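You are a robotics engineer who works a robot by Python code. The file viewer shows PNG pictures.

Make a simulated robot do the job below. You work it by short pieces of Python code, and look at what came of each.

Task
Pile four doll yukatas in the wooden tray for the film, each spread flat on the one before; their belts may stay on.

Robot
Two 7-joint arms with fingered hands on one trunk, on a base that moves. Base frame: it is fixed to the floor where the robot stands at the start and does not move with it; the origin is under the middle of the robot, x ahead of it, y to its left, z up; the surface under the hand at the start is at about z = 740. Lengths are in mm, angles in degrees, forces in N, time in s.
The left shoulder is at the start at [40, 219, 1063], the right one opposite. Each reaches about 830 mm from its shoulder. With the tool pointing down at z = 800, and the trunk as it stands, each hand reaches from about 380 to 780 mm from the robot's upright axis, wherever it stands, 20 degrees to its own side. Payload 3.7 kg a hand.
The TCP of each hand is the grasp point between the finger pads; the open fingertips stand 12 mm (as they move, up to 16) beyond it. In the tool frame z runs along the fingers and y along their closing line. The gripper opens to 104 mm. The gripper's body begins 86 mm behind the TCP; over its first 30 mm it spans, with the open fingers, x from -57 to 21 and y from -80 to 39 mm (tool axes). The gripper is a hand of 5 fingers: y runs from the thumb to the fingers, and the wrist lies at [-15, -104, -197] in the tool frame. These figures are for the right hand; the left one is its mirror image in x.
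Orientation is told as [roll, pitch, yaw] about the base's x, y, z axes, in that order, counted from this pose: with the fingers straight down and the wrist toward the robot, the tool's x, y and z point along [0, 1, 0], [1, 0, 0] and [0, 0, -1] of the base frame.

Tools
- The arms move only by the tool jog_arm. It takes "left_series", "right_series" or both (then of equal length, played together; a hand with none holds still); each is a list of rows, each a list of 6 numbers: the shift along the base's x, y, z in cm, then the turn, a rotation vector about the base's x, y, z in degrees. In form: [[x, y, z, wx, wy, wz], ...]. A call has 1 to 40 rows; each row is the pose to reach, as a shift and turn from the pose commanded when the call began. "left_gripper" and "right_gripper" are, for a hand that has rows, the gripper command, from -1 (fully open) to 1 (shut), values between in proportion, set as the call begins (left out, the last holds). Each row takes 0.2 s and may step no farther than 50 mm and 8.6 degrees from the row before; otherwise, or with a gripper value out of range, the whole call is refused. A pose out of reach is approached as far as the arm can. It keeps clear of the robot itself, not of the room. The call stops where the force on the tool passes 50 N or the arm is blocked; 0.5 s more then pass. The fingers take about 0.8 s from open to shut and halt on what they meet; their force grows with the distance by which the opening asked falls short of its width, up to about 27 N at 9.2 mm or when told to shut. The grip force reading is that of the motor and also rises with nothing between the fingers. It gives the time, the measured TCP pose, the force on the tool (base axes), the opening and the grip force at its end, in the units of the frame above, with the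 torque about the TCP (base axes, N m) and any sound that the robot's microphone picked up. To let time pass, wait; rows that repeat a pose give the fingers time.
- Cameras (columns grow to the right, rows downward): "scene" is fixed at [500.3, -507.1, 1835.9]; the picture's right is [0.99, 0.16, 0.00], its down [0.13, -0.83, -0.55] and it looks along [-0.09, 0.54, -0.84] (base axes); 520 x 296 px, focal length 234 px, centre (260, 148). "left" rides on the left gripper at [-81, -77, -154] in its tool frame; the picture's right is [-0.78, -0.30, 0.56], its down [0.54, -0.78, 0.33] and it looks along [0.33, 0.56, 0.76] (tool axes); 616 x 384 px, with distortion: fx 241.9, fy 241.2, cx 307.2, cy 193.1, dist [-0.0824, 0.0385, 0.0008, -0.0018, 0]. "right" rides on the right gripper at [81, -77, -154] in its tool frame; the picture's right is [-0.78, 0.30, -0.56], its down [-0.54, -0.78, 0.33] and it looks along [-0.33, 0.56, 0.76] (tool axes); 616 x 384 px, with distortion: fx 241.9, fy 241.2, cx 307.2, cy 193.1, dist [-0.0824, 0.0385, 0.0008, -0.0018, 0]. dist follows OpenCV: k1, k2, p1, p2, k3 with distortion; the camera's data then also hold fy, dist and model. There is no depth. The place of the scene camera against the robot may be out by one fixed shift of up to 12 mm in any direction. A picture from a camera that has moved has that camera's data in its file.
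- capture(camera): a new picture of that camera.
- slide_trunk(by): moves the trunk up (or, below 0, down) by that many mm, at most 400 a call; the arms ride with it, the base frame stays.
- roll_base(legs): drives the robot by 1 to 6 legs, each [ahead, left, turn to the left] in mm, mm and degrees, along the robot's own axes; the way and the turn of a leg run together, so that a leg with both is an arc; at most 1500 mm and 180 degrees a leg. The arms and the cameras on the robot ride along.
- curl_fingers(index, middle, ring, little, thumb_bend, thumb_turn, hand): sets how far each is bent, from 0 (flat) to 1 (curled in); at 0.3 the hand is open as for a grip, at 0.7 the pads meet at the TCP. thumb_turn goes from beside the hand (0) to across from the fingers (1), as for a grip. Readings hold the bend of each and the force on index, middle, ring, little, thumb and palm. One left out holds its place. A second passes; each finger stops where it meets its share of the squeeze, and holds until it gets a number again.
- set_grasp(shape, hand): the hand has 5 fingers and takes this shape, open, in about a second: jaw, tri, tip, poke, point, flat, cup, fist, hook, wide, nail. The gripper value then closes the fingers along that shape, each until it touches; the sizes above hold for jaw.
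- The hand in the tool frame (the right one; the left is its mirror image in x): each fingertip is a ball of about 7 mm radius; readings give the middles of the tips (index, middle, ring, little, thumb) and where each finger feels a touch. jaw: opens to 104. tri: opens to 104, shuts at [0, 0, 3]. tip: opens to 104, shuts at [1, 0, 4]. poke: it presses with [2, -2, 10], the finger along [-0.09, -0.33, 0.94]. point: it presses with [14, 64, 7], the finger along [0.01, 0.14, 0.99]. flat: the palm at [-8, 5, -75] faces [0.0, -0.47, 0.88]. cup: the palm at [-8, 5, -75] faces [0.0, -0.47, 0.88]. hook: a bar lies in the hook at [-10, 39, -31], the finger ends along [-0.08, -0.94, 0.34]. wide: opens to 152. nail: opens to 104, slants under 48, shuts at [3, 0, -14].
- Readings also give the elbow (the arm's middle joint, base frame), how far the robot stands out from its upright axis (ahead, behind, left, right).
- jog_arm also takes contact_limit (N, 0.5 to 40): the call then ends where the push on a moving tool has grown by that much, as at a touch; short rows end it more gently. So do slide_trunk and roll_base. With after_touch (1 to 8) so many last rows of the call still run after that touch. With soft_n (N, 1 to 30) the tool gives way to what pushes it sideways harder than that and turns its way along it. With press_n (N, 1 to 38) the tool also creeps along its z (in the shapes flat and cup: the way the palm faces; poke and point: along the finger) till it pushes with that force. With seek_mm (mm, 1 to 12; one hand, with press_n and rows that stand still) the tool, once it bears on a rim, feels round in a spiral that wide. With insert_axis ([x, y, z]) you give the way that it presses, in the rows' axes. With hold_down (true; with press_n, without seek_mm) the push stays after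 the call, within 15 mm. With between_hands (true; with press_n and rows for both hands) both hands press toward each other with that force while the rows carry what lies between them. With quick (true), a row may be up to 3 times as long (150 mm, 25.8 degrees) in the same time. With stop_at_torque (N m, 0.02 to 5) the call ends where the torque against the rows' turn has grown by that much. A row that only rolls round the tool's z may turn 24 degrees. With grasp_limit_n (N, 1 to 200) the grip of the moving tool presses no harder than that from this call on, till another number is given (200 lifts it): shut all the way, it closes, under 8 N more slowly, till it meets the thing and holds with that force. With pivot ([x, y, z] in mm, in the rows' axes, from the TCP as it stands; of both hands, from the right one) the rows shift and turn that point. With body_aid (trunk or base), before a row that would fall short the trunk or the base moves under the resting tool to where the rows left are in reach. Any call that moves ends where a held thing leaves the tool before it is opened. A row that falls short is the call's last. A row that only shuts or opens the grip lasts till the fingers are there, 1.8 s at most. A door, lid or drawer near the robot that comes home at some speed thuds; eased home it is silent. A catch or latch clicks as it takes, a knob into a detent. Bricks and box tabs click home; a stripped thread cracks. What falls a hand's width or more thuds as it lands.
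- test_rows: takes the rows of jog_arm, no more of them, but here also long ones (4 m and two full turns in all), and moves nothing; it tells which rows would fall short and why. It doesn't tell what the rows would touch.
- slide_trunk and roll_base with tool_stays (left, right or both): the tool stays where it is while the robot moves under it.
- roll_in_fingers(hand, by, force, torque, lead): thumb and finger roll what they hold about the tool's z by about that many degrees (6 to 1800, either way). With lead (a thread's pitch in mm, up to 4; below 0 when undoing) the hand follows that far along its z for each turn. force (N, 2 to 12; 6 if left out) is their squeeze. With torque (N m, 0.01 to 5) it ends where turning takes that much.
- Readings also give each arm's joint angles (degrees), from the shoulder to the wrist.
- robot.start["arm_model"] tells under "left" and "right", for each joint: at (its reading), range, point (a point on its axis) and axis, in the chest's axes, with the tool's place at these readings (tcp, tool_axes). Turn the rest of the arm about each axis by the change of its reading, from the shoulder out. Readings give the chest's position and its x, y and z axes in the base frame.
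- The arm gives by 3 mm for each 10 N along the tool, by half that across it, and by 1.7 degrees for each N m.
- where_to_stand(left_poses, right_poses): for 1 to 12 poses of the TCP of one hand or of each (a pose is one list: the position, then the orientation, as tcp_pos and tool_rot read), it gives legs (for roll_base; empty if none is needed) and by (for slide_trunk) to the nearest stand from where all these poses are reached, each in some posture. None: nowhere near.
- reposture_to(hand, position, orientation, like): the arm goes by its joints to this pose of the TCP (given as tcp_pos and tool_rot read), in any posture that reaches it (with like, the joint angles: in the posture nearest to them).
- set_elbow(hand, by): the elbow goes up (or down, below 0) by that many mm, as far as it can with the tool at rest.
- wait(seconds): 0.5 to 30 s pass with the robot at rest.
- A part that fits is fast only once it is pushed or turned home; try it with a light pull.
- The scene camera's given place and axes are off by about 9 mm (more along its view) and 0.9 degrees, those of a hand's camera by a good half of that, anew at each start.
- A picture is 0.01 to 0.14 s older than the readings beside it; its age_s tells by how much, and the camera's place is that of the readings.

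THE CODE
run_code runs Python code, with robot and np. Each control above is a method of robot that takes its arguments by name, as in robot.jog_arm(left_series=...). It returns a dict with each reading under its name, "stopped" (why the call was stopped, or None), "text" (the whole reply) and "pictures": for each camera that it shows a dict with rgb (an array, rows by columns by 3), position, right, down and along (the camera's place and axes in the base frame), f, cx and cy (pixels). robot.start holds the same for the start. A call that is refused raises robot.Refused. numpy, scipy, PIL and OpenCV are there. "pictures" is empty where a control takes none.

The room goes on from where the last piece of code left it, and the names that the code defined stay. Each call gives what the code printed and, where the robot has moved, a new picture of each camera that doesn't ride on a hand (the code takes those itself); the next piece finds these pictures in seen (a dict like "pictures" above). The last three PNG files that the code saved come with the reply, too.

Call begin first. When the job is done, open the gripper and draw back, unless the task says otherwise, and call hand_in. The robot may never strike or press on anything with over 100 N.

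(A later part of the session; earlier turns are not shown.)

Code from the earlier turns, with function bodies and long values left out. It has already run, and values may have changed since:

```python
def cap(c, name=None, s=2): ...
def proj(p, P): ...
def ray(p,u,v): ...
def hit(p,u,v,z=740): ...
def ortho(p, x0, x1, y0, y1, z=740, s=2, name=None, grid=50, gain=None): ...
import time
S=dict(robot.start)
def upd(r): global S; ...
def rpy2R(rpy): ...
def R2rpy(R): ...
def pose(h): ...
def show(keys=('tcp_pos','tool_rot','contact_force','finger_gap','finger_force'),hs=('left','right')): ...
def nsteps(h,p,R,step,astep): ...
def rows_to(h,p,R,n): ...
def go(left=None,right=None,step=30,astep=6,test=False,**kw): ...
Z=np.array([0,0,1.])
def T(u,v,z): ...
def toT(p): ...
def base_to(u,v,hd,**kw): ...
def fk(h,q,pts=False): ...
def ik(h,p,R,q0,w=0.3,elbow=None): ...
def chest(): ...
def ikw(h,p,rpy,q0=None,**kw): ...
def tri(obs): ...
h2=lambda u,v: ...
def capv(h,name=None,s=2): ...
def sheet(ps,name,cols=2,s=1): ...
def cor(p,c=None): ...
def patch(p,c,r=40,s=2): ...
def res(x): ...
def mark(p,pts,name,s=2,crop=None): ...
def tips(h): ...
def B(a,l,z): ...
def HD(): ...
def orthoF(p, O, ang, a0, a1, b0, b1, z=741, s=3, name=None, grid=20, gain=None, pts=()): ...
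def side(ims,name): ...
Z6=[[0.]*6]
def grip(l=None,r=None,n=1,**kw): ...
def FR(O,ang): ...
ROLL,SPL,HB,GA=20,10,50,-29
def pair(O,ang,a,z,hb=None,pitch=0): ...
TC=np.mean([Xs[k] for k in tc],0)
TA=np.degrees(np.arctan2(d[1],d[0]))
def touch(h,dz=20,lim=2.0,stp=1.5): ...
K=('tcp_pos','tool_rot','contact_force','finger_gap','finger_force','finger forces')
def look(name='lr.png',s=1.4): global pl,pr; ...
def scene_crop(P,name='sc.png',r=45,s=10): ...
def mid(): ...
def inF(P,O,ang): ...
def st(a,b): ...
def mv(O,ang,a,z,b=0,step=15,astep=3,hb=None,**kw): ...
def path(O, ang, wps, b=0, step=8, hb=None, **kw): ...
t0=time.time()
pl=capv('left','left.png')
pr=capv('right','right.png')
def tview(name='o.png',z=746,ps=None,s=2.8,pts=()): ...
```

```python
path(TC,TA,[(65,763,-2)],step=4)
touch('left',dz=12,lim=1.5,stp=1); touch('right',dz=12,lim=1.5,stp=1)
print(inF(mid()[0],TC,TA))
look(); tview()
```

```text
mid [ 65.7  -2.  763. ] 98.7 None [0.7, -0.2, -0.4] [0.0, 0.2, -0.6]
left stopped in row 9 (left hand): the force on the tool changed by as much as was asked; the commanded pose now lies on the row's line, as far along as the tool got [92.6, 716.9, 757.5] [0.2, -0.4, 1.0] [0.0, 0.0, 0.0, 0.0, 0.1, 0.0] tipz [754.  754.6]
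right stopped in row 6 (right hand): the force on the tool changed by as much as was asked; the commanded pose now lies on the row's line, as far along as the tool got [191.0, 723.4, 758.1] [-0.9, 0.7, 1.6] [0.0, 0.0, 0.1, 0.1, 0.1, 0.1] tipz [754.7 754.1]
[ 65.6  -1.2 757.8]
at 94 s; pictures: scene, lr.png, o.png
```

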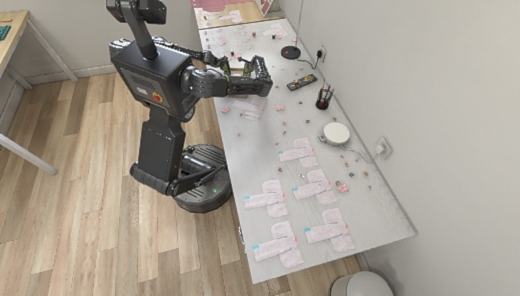

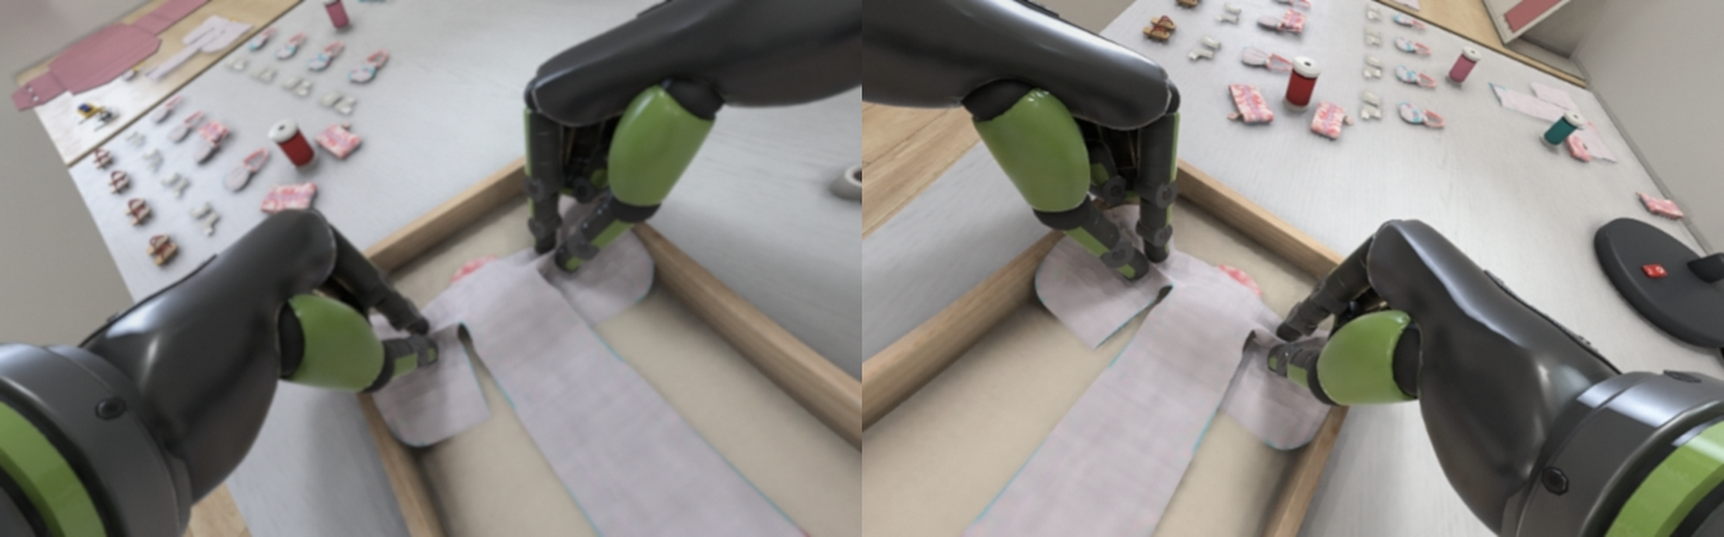

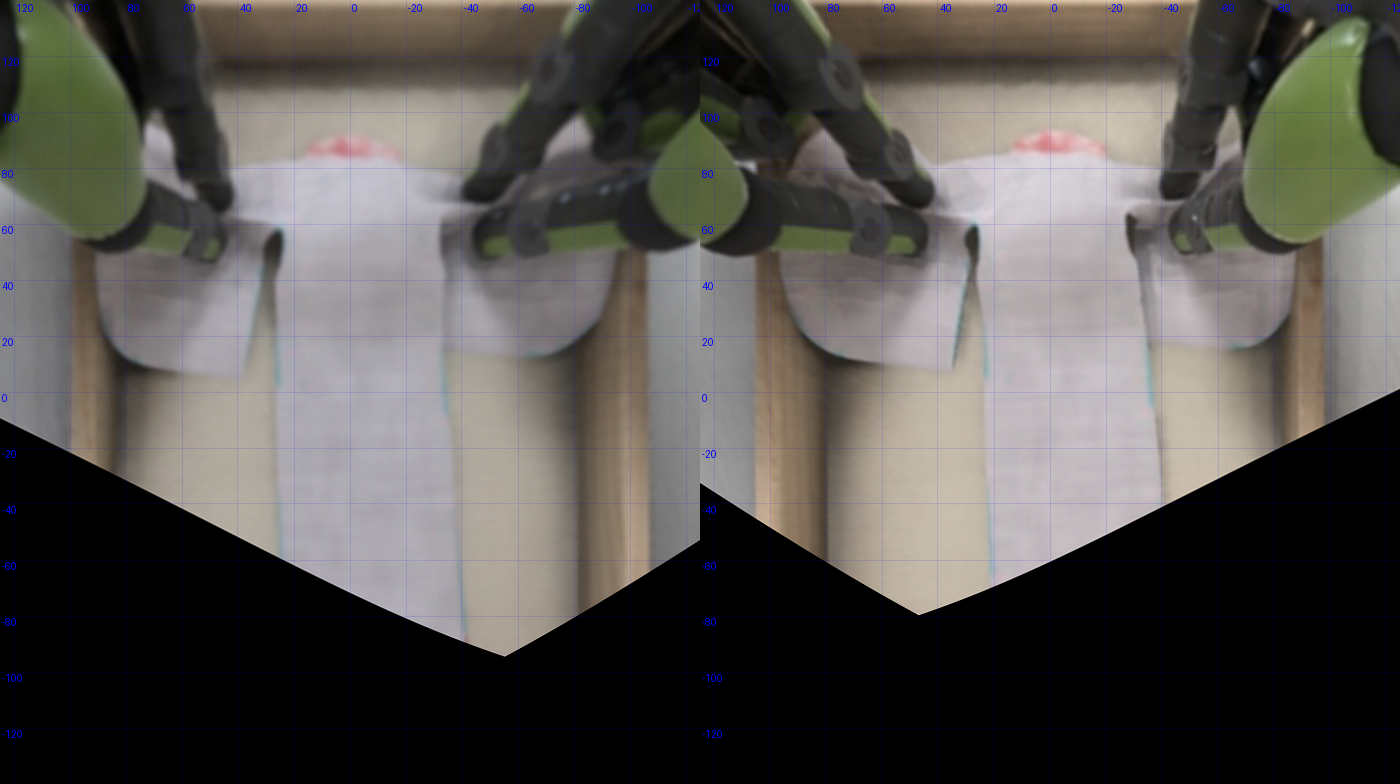

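```python
r=upd(robot.jog_arm(left_series=Z6*3,right_series=Z6*3,left_gripper=0.7,right_gripper=0.7)); show(K)
r=upd(robot.jog_arm(left_series=Z6*3,right_series=Z6*3,left_gripper=0.4,right_gripper=0.4)); show(K)
look(); tview()
```

```text
t 95.4 stopped None base [-69.8, 203.7, 73.7]
  left {'tcp_pos': [92.4, 717.1, 757.2], 'tool_rot': [-19.7, 0.1, 84.8], 'contact_force': [0.3, -0.5, 0.0], 'finger_gap': 19.3, 'finger_force': 0.1, 'finger forces': [0.1, 0.1, 0.1, 0.0, 0.0, 0.1]}
  right {'tcp_pos': [191.0, 723.1, 757.7], 'tool_rot': [20.3, 0.0, 105.2], 'contact_force': [0.1, 0.0, -0.5], 'finger_gap': 16.5, 'finger_force': 0.0, 'finger forces': [0.1, 0.0, 0.1, 0.0, 0.1, 0.0]}
t 96.6 stopped None base [-69.8, 203.7, 73.7]
  left {'tcp_pos': [92.5, 717.1, 757.2], 'tool_rot': [-19.7, 0.1, 84.8], 'contact_force': [-0.3, 0.7, -0.7], 'finger_gap': 33.4, 'finger_force': 0.1, 'finger forces': [0.0, 0.0, 0.0, 0.0, 0.0, 0.0]}
  right {'tcp_pos': [190.9, 723.1, 757.8], 'tool_rot': [20.3, 0.0, 105.2], 'contact_force': [-0.1, 0.6, 0.4], 'finger_gap': 31.8, 'finger_force': 0.0, 'finger forces': [0.0, 0.0, 0.1, 0.1, 0.0, 0.0]}
at 97 s; pictures: scene, lr.png, o.png
```

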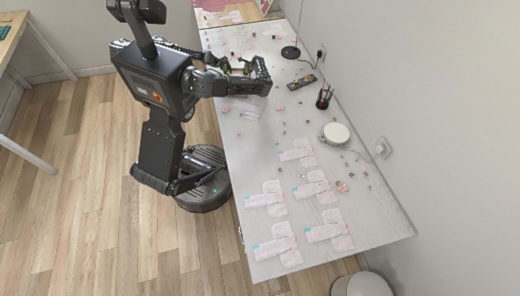

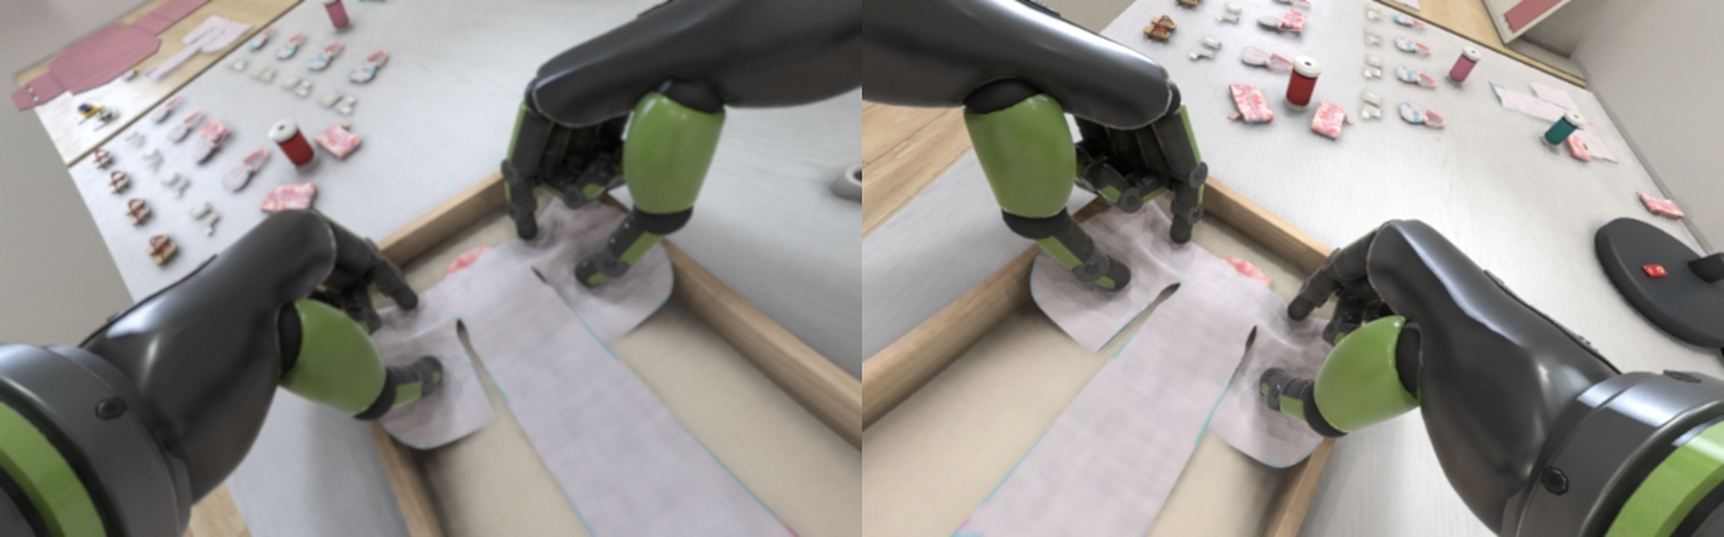

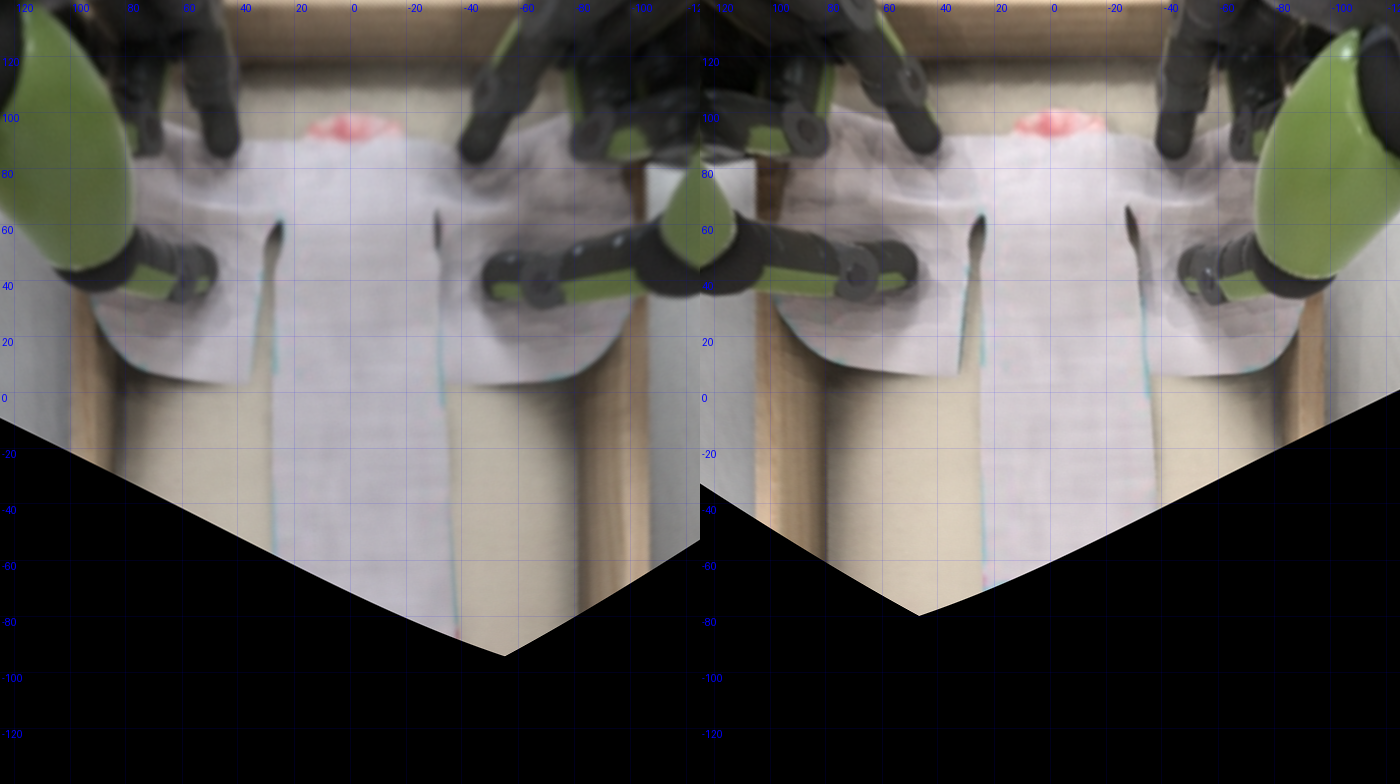

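```python
path(TC,TA,[(65,785,-1)],step=6)
mv(TC,TA,40,850,hb=75,step=20)
pl=capv('left','left.png'); pr=capv('right','right.png'); tview(z=747)
```

```text
mid [ 64.   -1.4 784.8] 103.2 None [0.8, 0.0, -0.5] [0.7, 0.1, -0.3]
!! left err [-1.9  2.5  2.2] None
at 99 s; pictures: scene, left.png, right.png, o.png
```

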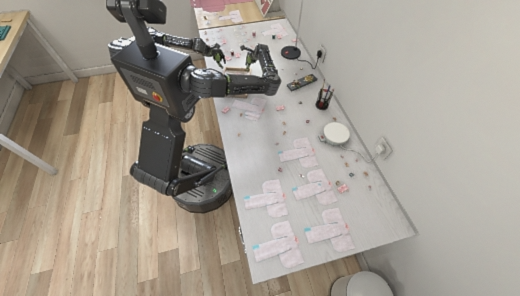

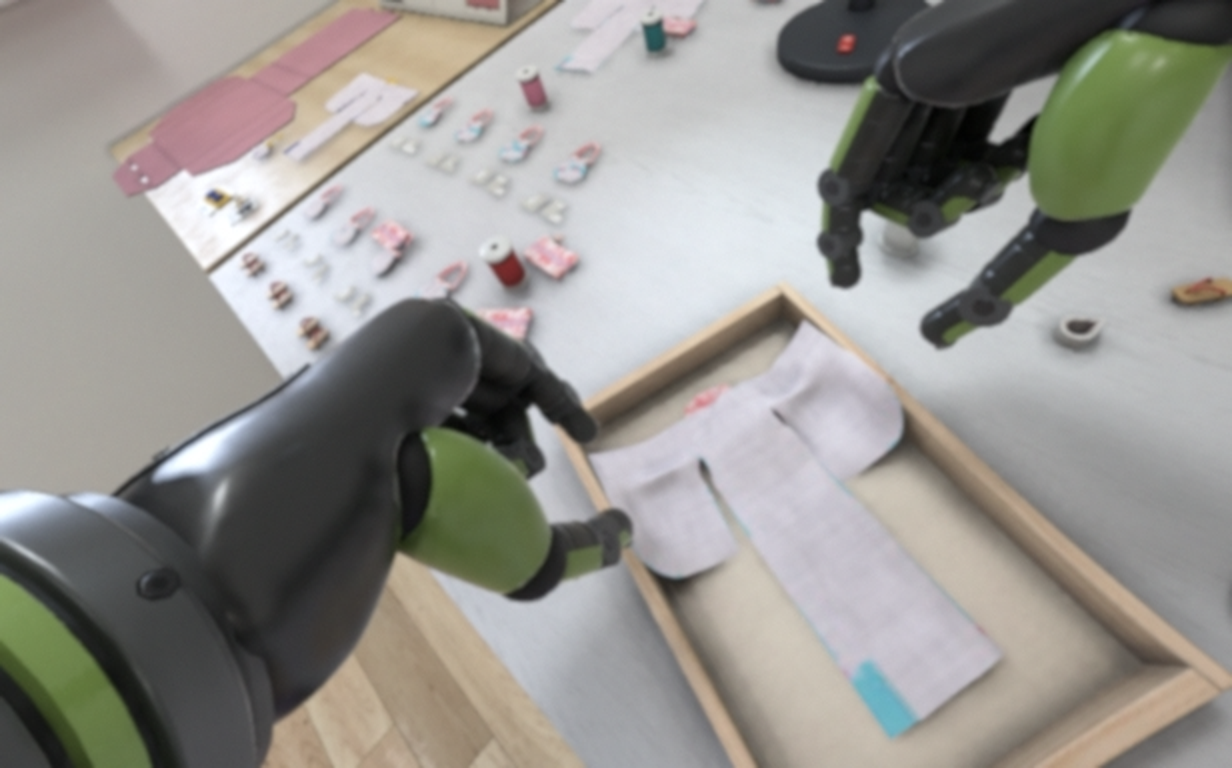

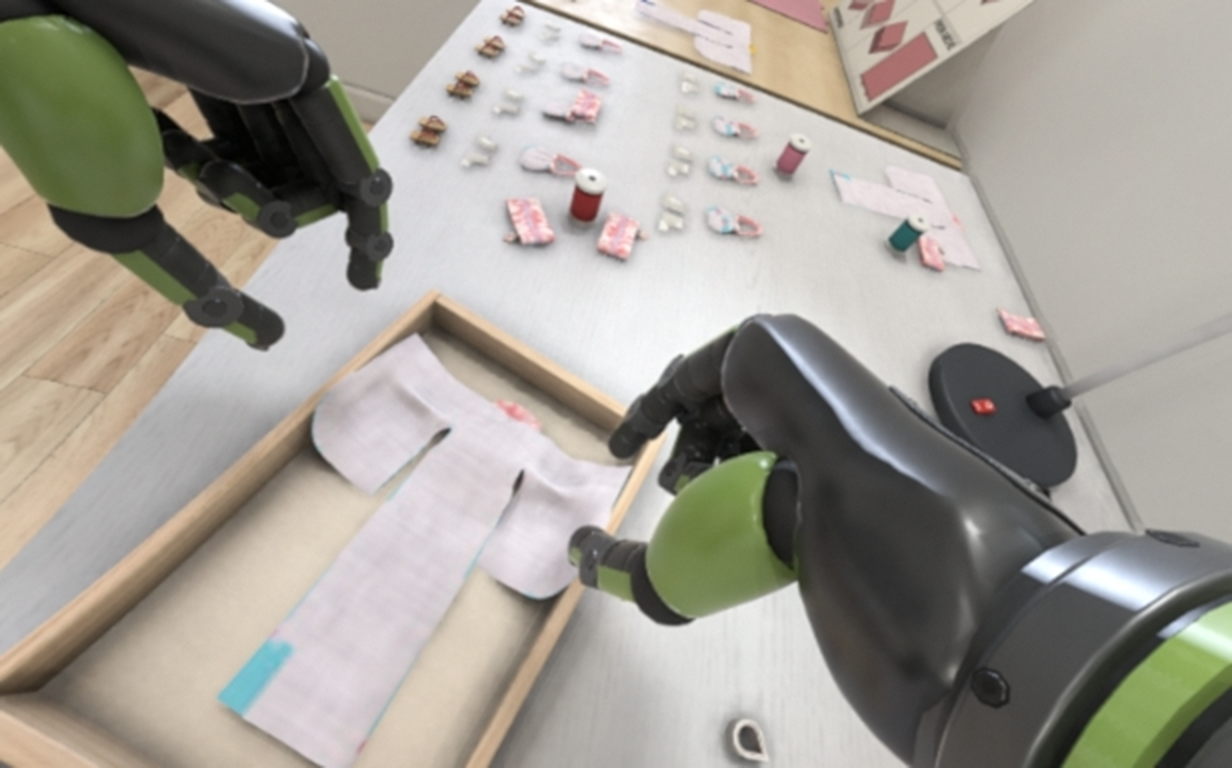

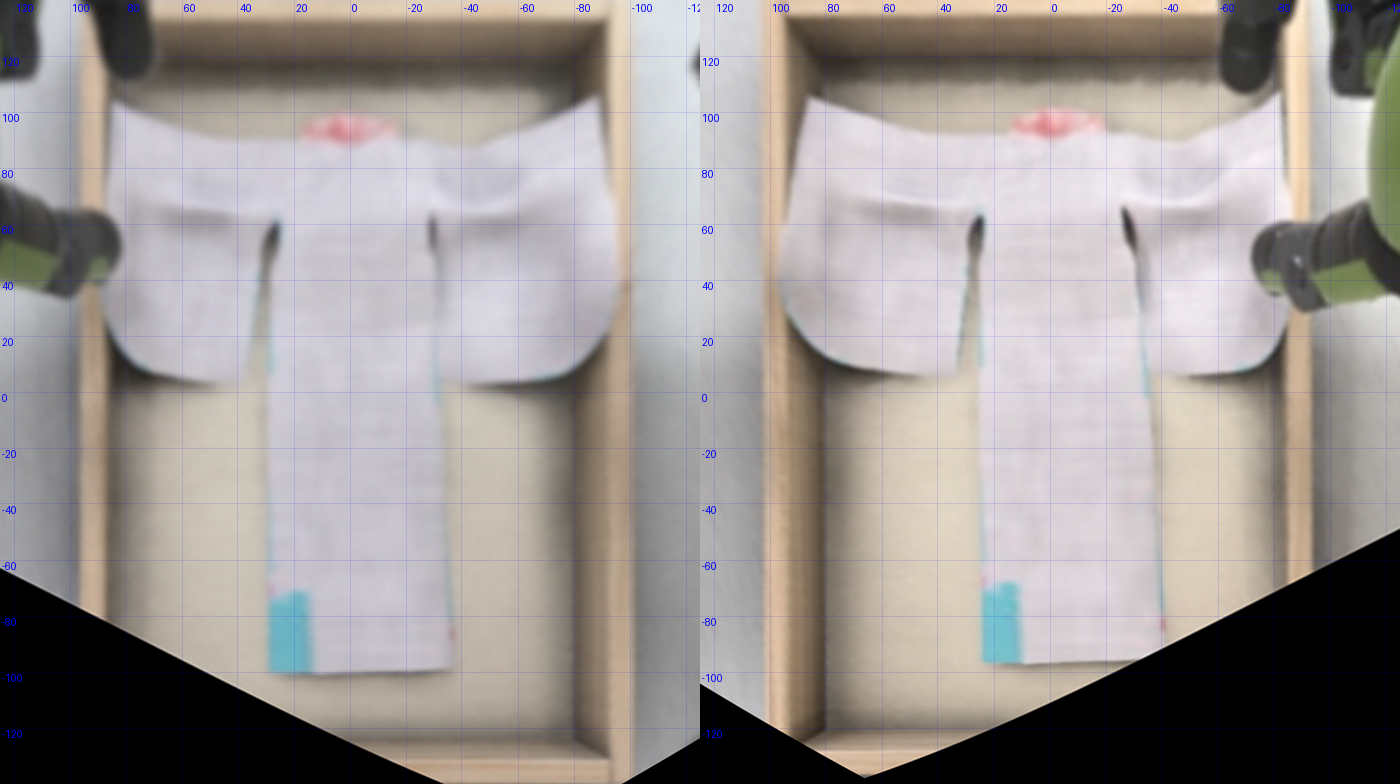

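```python
mv(TC,TA,64,790,b=-1,hb=48,step=20,left_gripper=0.62,right_gripper=0.62)
mv(TC,TA,64,765,b=-1,hb=48,step=8)
touch('left',dz=12,lim=1.5,stp=1); touch('right',dz=12,lim=1.5,stp=1)
r=upd(robot.jog_arm(left_series=Z6*3,right_series=Z6*3,press_n=1.5)); show(K)
r=upd(robot.jog_arm(left_series=Z6*4,right_series=Z6*4,left_gripper=0.38,right_gripper=0.38,press_n=1.5)); show(K)
path(TC,TA,[(64,785,-1)],step=6,hb=48)
mv(TC,TA,40,850,hb=75,step=20)
pl=capv('left','left.png'); pr=capv('right','right.png'); tview(z=747)
```

```text
left stopped in row 11 (left hand): the force on the tool changed by as much as was asked; the commanded pose now lies on the row's line, as far along as the tool got [94.5, 714.8, 756.4] [-0.4, -0.6, 0.2] [0.1, 0.0, 0.0, 0.0, 0.0, 0.1] tipz [755.3 755.9]
right stopped in row 11 (right hand): the force on the tool changed by as much as was asked; the commanded pose now lies on the row's line, as far along as the tool got [190.9, 723.4, 757.4] [-0.2, -1.4, 1.4] [0.0, 0.0, 0.0, 0.0, 0.0, 0.0] tipz [753.9 754.6]
t 108.8 stopped None base [-69.8, 203.7, 73.7]
  left {'tcp_pos': [94.9, 715.2, 756.7], 'tool_rot': [-19.9, -0.3, 85.2], 'contact_force': [-0.4, 0.0, 1.4], 'finger_gap': 8.7, 'finger_force': 0.1, 'finger forces': [0.0, 0.0, 0.1, 0.1, 0.0, 0.1]}
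  right {'tcp_pos': [191.0, 723.3, 757.5], 'tool_rot': [20.0, 0.2, 104.6], 'contact_force': [0.3, 0.0, 1.8], 'finger_gap': 18.7, 'finger_force': 0.0, 'finger forces': [0.0, 0.0, 0.1, 0.0, 0.9, 0.1]}
t 111.0 stopped None base [-69.8, 203.7, 73.7]
  left {'tcp_pos': [94.7, 715.3, 757.2], 'tool_rot': [-19.9, -0.2, 85.2], 'contact_force': [0.5, 0.9, 1.7], 'finger_gap': 28.1, 'finger_force': 0.0, 'finger forces': [0.0, 0.1, 0.0, 0.0, 0.1, 0.1]}
  right {'tcp_pos': [188.9, 723.6, 756.1], 'tool_rot': [20.0, 0.1, 104.6], 'contact_force': [-0.5, -0.1, 3.7], 'finger_gap': 20.3, 'finger_force': 0.6, 'finger forces': [0.0, 0.0, 0.0, 0.0, 1.4, 0.1]}
mid [ 62.3  -1.1 784.5] 95.9 None [-0.1, 0.2, -0.7] [-0.2, 0.1, -1.3]
!! right err [-0.9  3.  -1.8] None
at 114 s; pictures: scene, left.png, right.png, o.png
```

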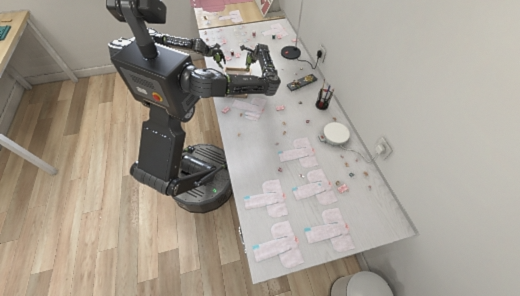

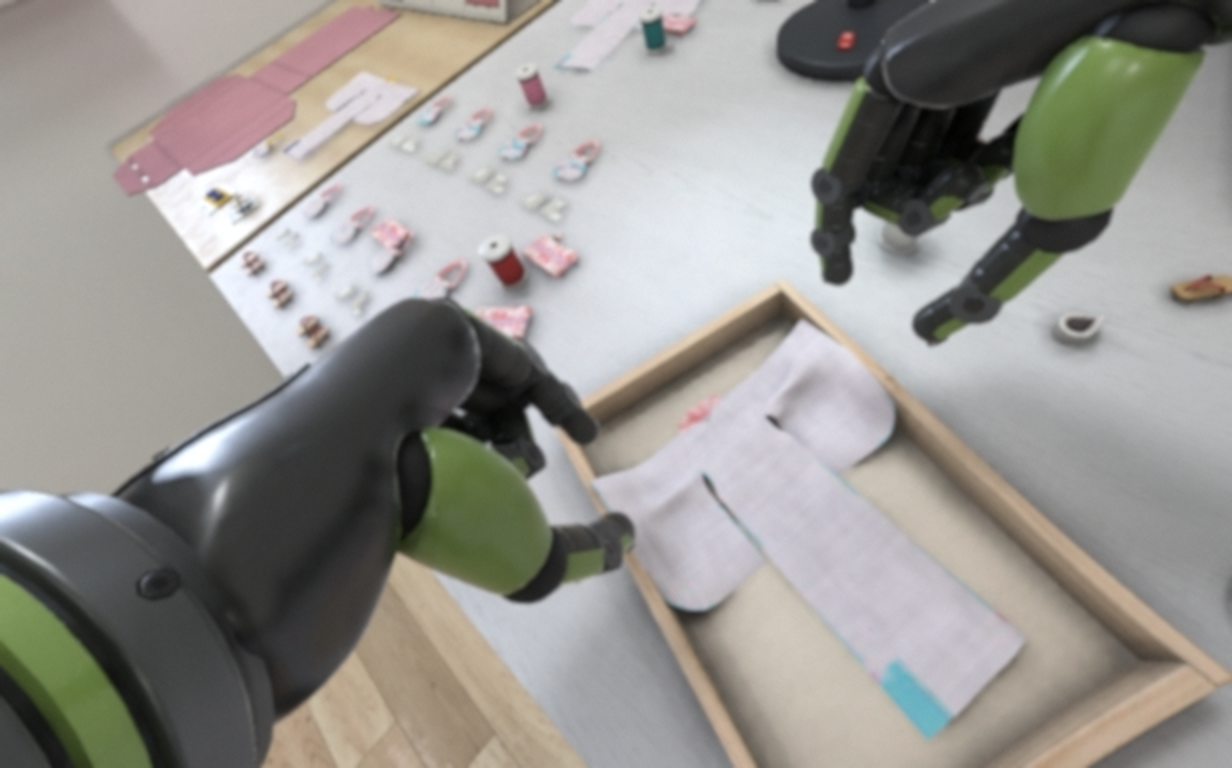

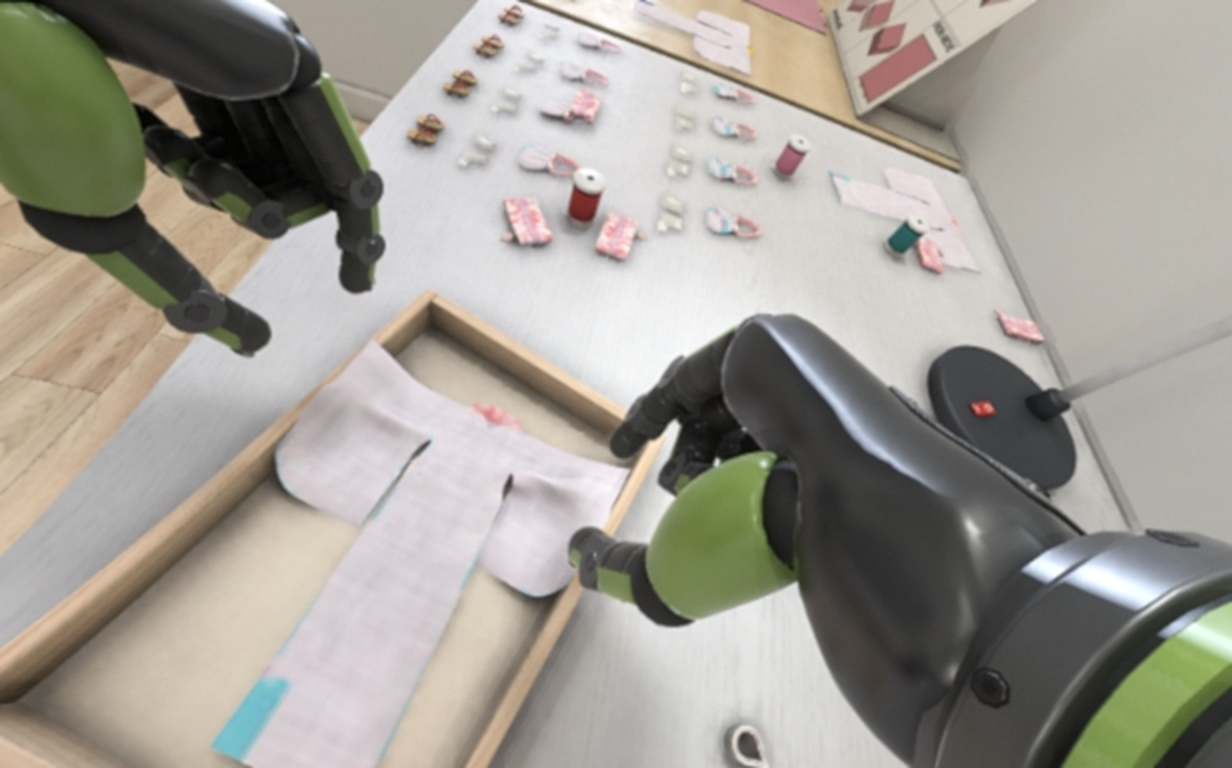

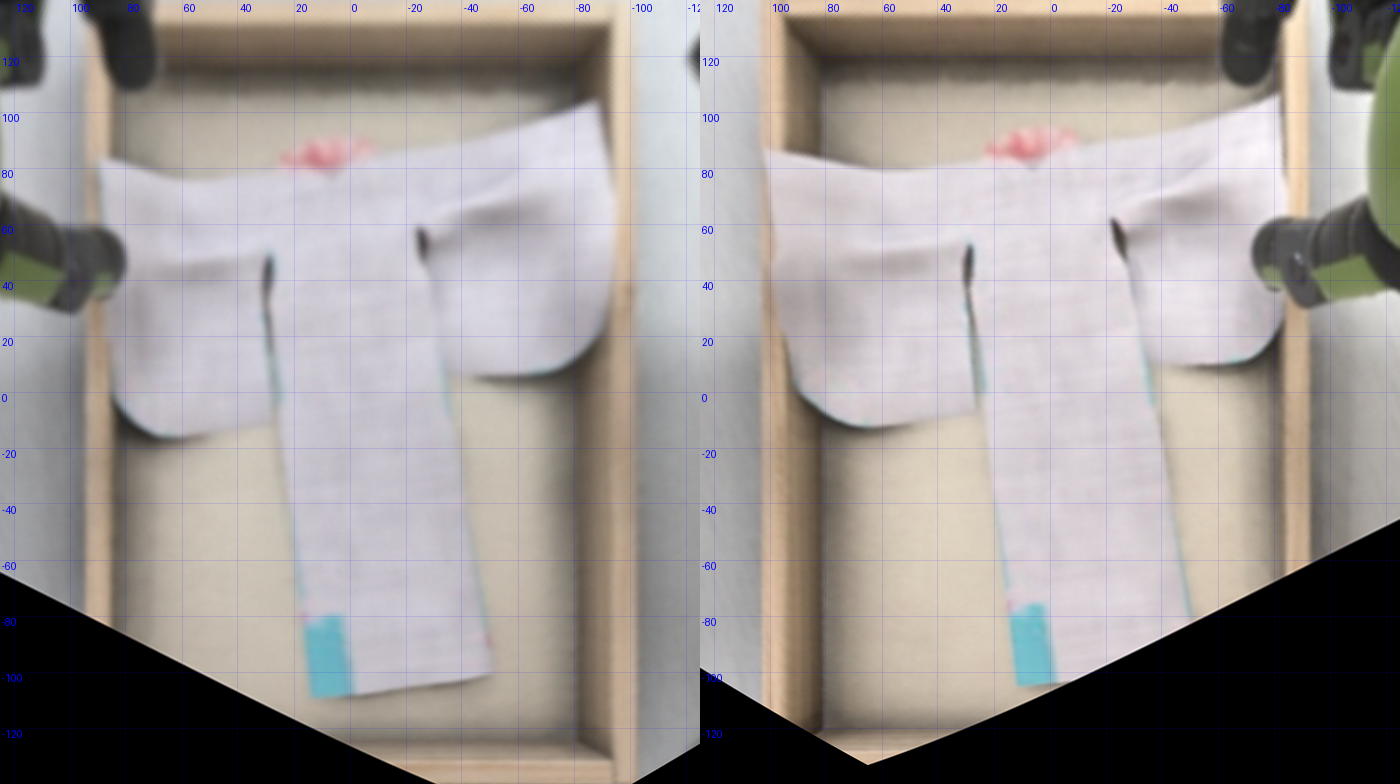

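```python
FT=FR(TC,TA)
def fpose(h,a,b,z,pitch=15,roll=None,spl=None,F=None,ang=None,i=0):
    # pose that puts fingertip i's lowest point at (a,b,z) of the frame
    sg=1 if h=='left' else -1
    roll=ROLL if roll is None else roll; spl=SPL if spl is None else spl
    o=[-sg*roll,pitch,(TA if ang is None else ang)-sg*spl]
    return ((F or FT)(a,b,z+7)-rpy2R(o)@np.array(S[h+'_fingertips'][i]),o)
def tipF(h,i=0): return inF(tips(h)[i]-7*Z,TC,TA)
go(left=fpose('left',62,52,790),right=fpose('right',68,-48,790),step=15,astep=4)
go(left=fpose('left',62,52,757),right=fpose('right',68,-48,759),step=8)
print(tipF('left'),tipF('left',4),tipF('right'),tipF('right',4))
look()
touch('right',dz=16,lim=1.5,stp=1); touch('left',dz=14,lim=1.5,stp=1)
print(tipF('left'),tipF('right'))
look('lr2.png'); tview(z=747)
```

```text
!! left err [ 2.1 -0.4 -2.6] None
!! right err [ 1.2 -1.9  3. ] None
!! right err [-3.1 -0.7 -2.1] None
[ 61.8  52.2 759.3] [ 16.6  60.7 772.3] [ 67.6 -45.  756.8] [ 22.4 -53.4 769.3]
right stopped in row 13 (right hand): the force on the tool changed by as much as was asked; the commanded pose now lies on the row's line, as far along as the tool got [194.5, 707.3, 763.1] [0.4, 0.1, 1.9] [0.0, 0.0, 0.0, 0.0, 0.1, 0.1] tipz [754.  766.1]
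left stopped in row 14 (left hand): the force on the tool changed by as much as was asked; the commanded pose now lies on the row's line, as far along as the tool got [85.4, 692.3, 762.7] [1.1, 0.3, 0.4] [0.0, 0.0, 0.0, 0.0, 0.0, 0.0] tipz [753.6 766.6]
[ 63.1  52.3 746.6] [ 68.3 -48.5 748.2]
at 124 s; pictures: scene, lr.png, lr2.png, o.png
```

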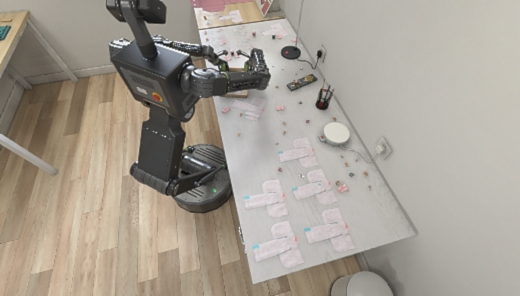

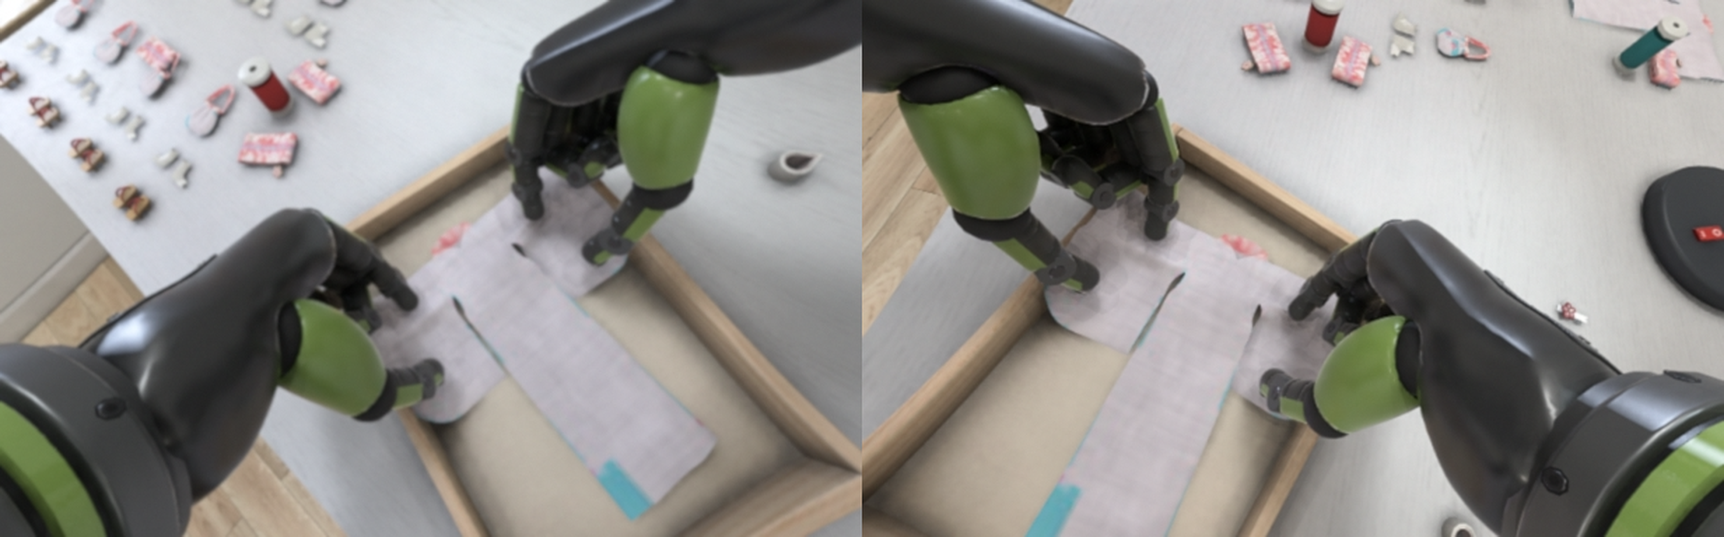

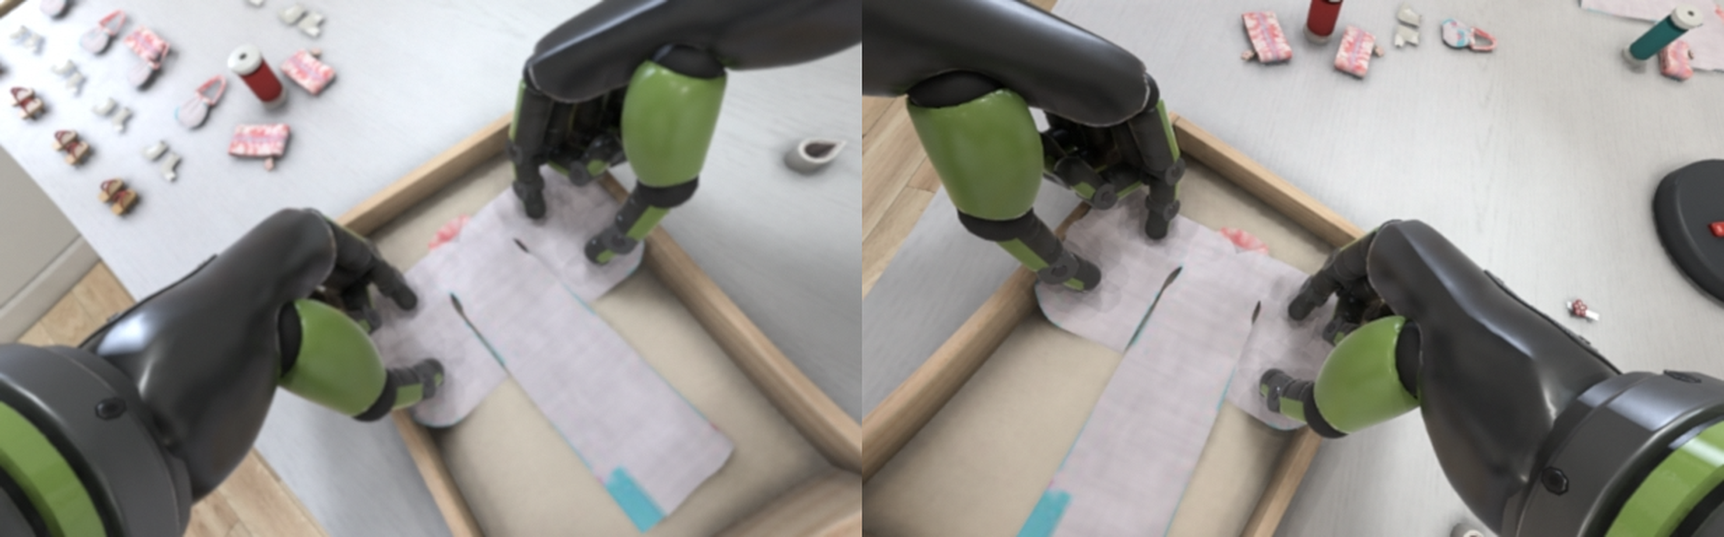

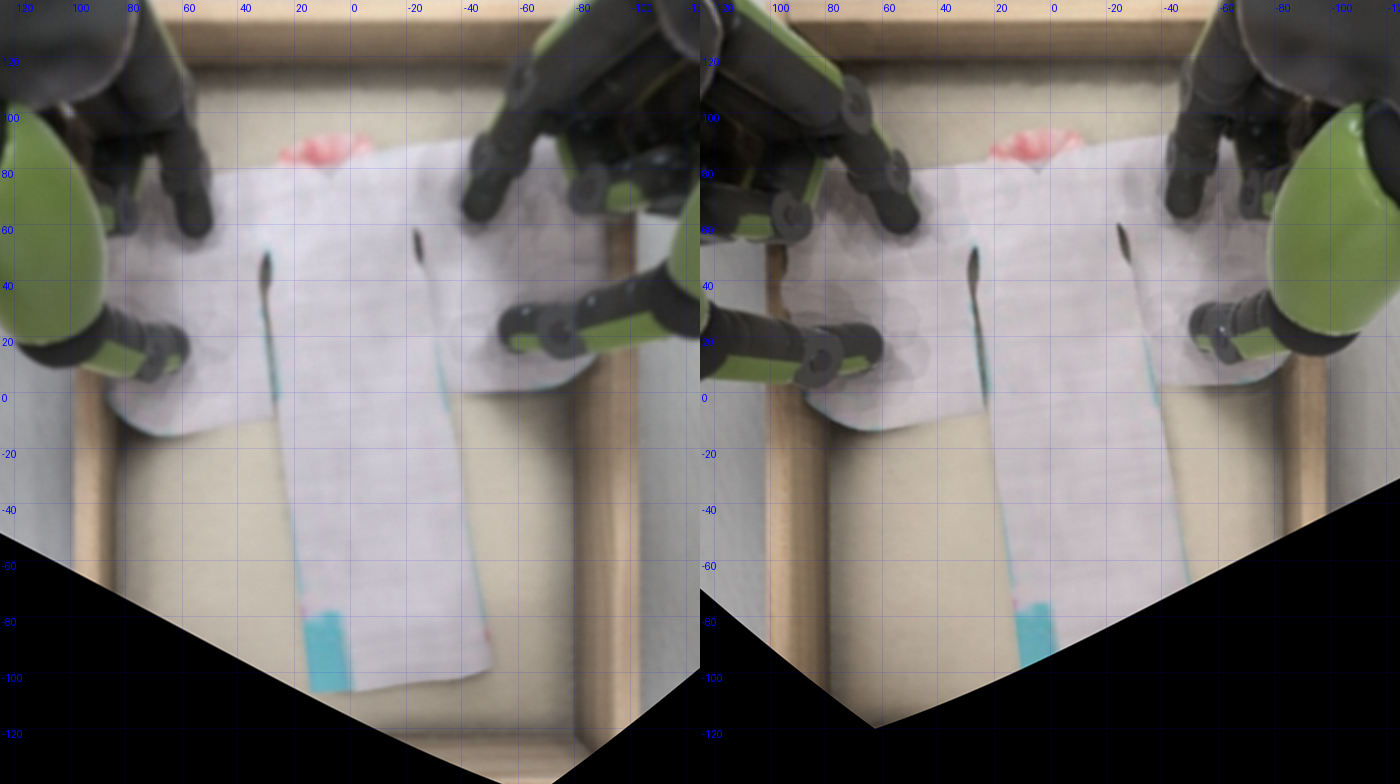

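```python
def slide(l=None,r=None,n=5,**kw):
    a={}
    for h,d in (('left',l),('right',r)):
        if d is not None:
            w=FT(d[0],d[1],d[2])-FT(0,0,0)
            a[h+'_series']=[list(np.r_[w*i/n/10,0,0,0]) for i in range(1,n+1)]
    rr=upd(robot.jog_arm(**a,**kw)); print(tipF('left'),tipF('right'),S['left_contact_force'],S['right_contact_force'],rr['stopped'])
slide((0,0,-0.4),(0,0,0),n=1)
slide((13,-3,0),(0,-3,0),n=7)
look(); tview(z=747)
```

```text
[ 63.1  52.1 746.7] [ 67.3 -48.1 747.2] [0.7, -0.1, 0.1] [0.3, 0.1, 0.9] None
[ 75.4  48.7 745.4] [ 68.1 -51.3 747.9] [0.4, 0.8, -0.1] [0.2, -0.3, 0.3] None
at 126 s; pictures: scene, lr.png, o.png
```

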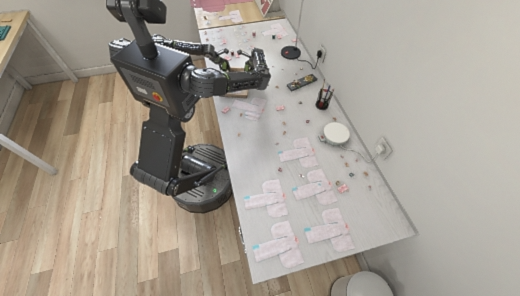

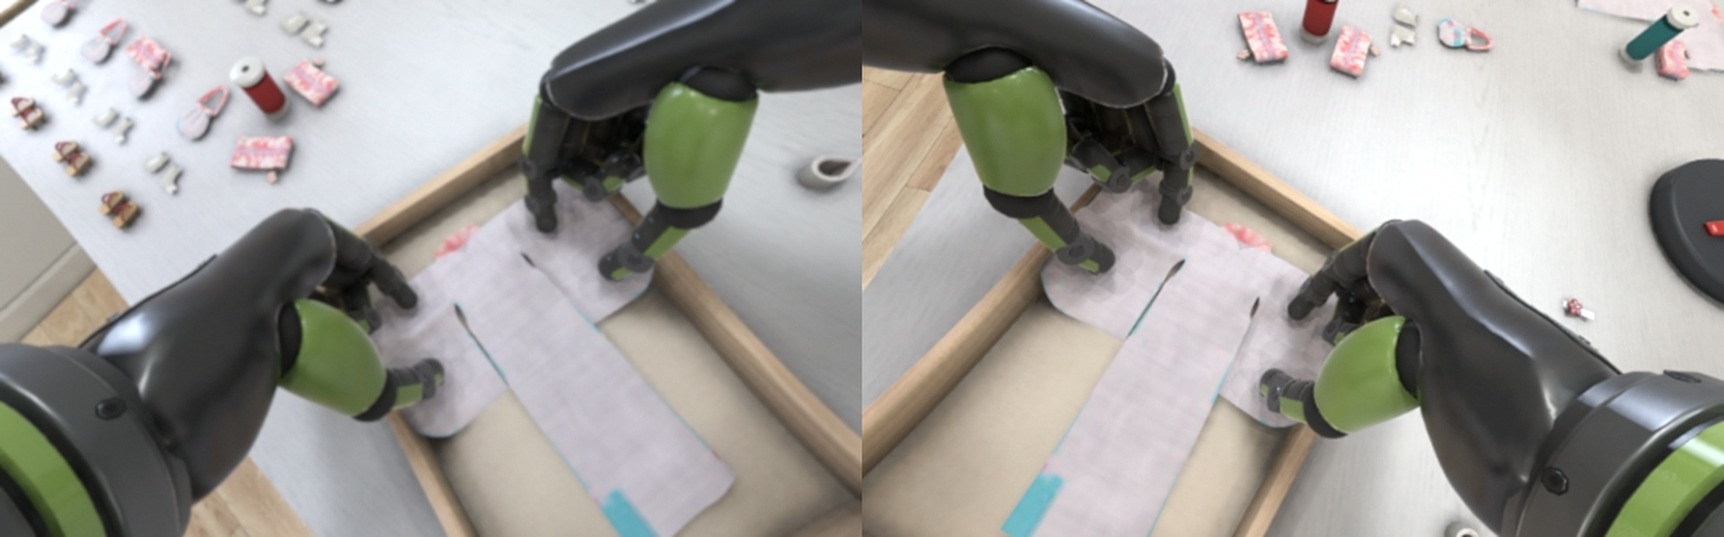

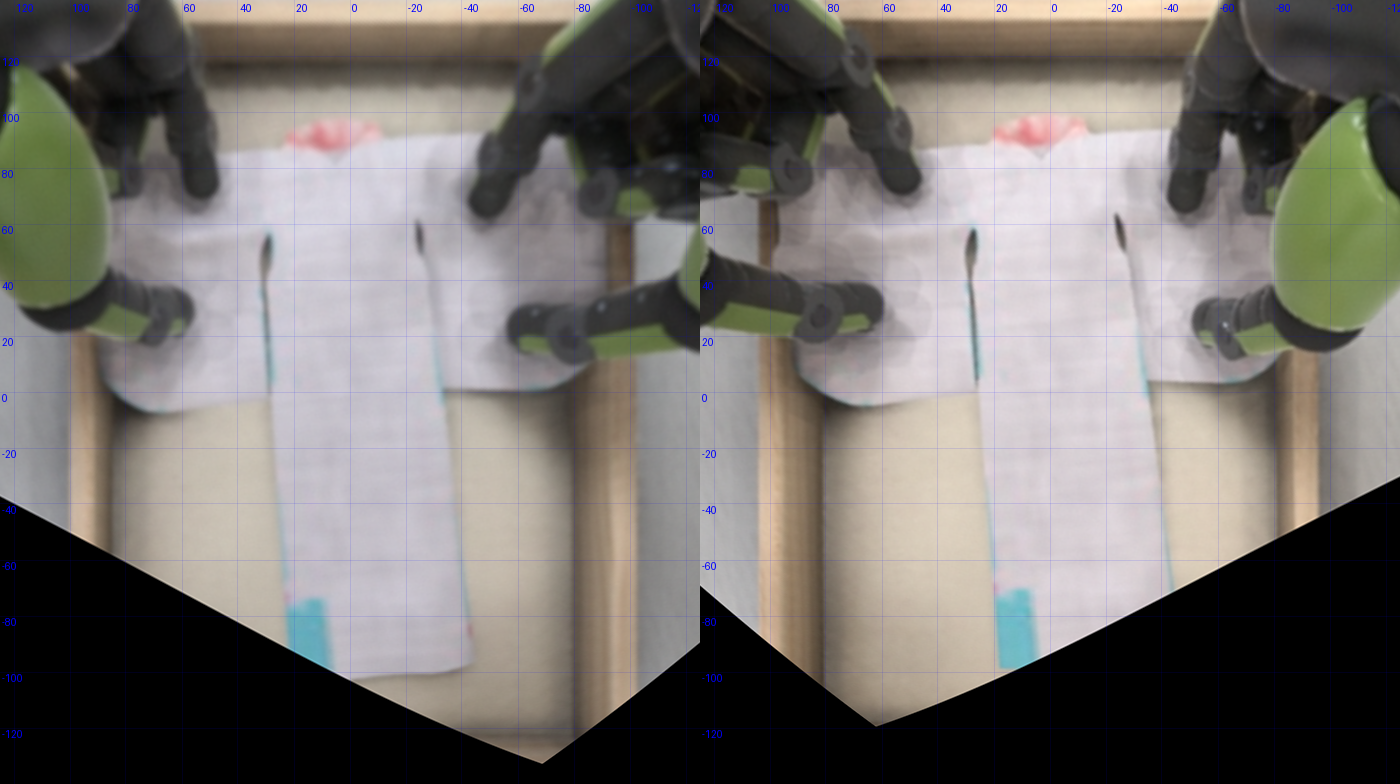

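```python
slide((0,0,-0.5),(0,0,-0.5),n=1)
slide((6,-4,0),(-1,-4,0),n=5)
slide((0,0,25),(0,0,25),n=4)
mv(TC,TA,40,850,hb=75,step=20,astep=5)
pl=capv('left','left.png'); pr=capv('right','right.png'); tview(z=747)
```

```text
[ 75.2  48.7 745.2] [ 67.7 -50.7 747.2] [0.0, -0.7, -1.0] [0.5, 0.5, 0.3] None
[ 79.6  44.8 746.8] [ 65.7 -55.2 746. ] [0.5, -1.0, 1.2] [0.7, 0.5, 1.6] None
[ 79.   42.9 770.3] [ 68.7 -53.7 770.6] [-0.3, 0.8, 0.3] [-0.9, -0.3, -0.1] None
at 131 s; pictures: scene, left.png, right.png, o.png
```

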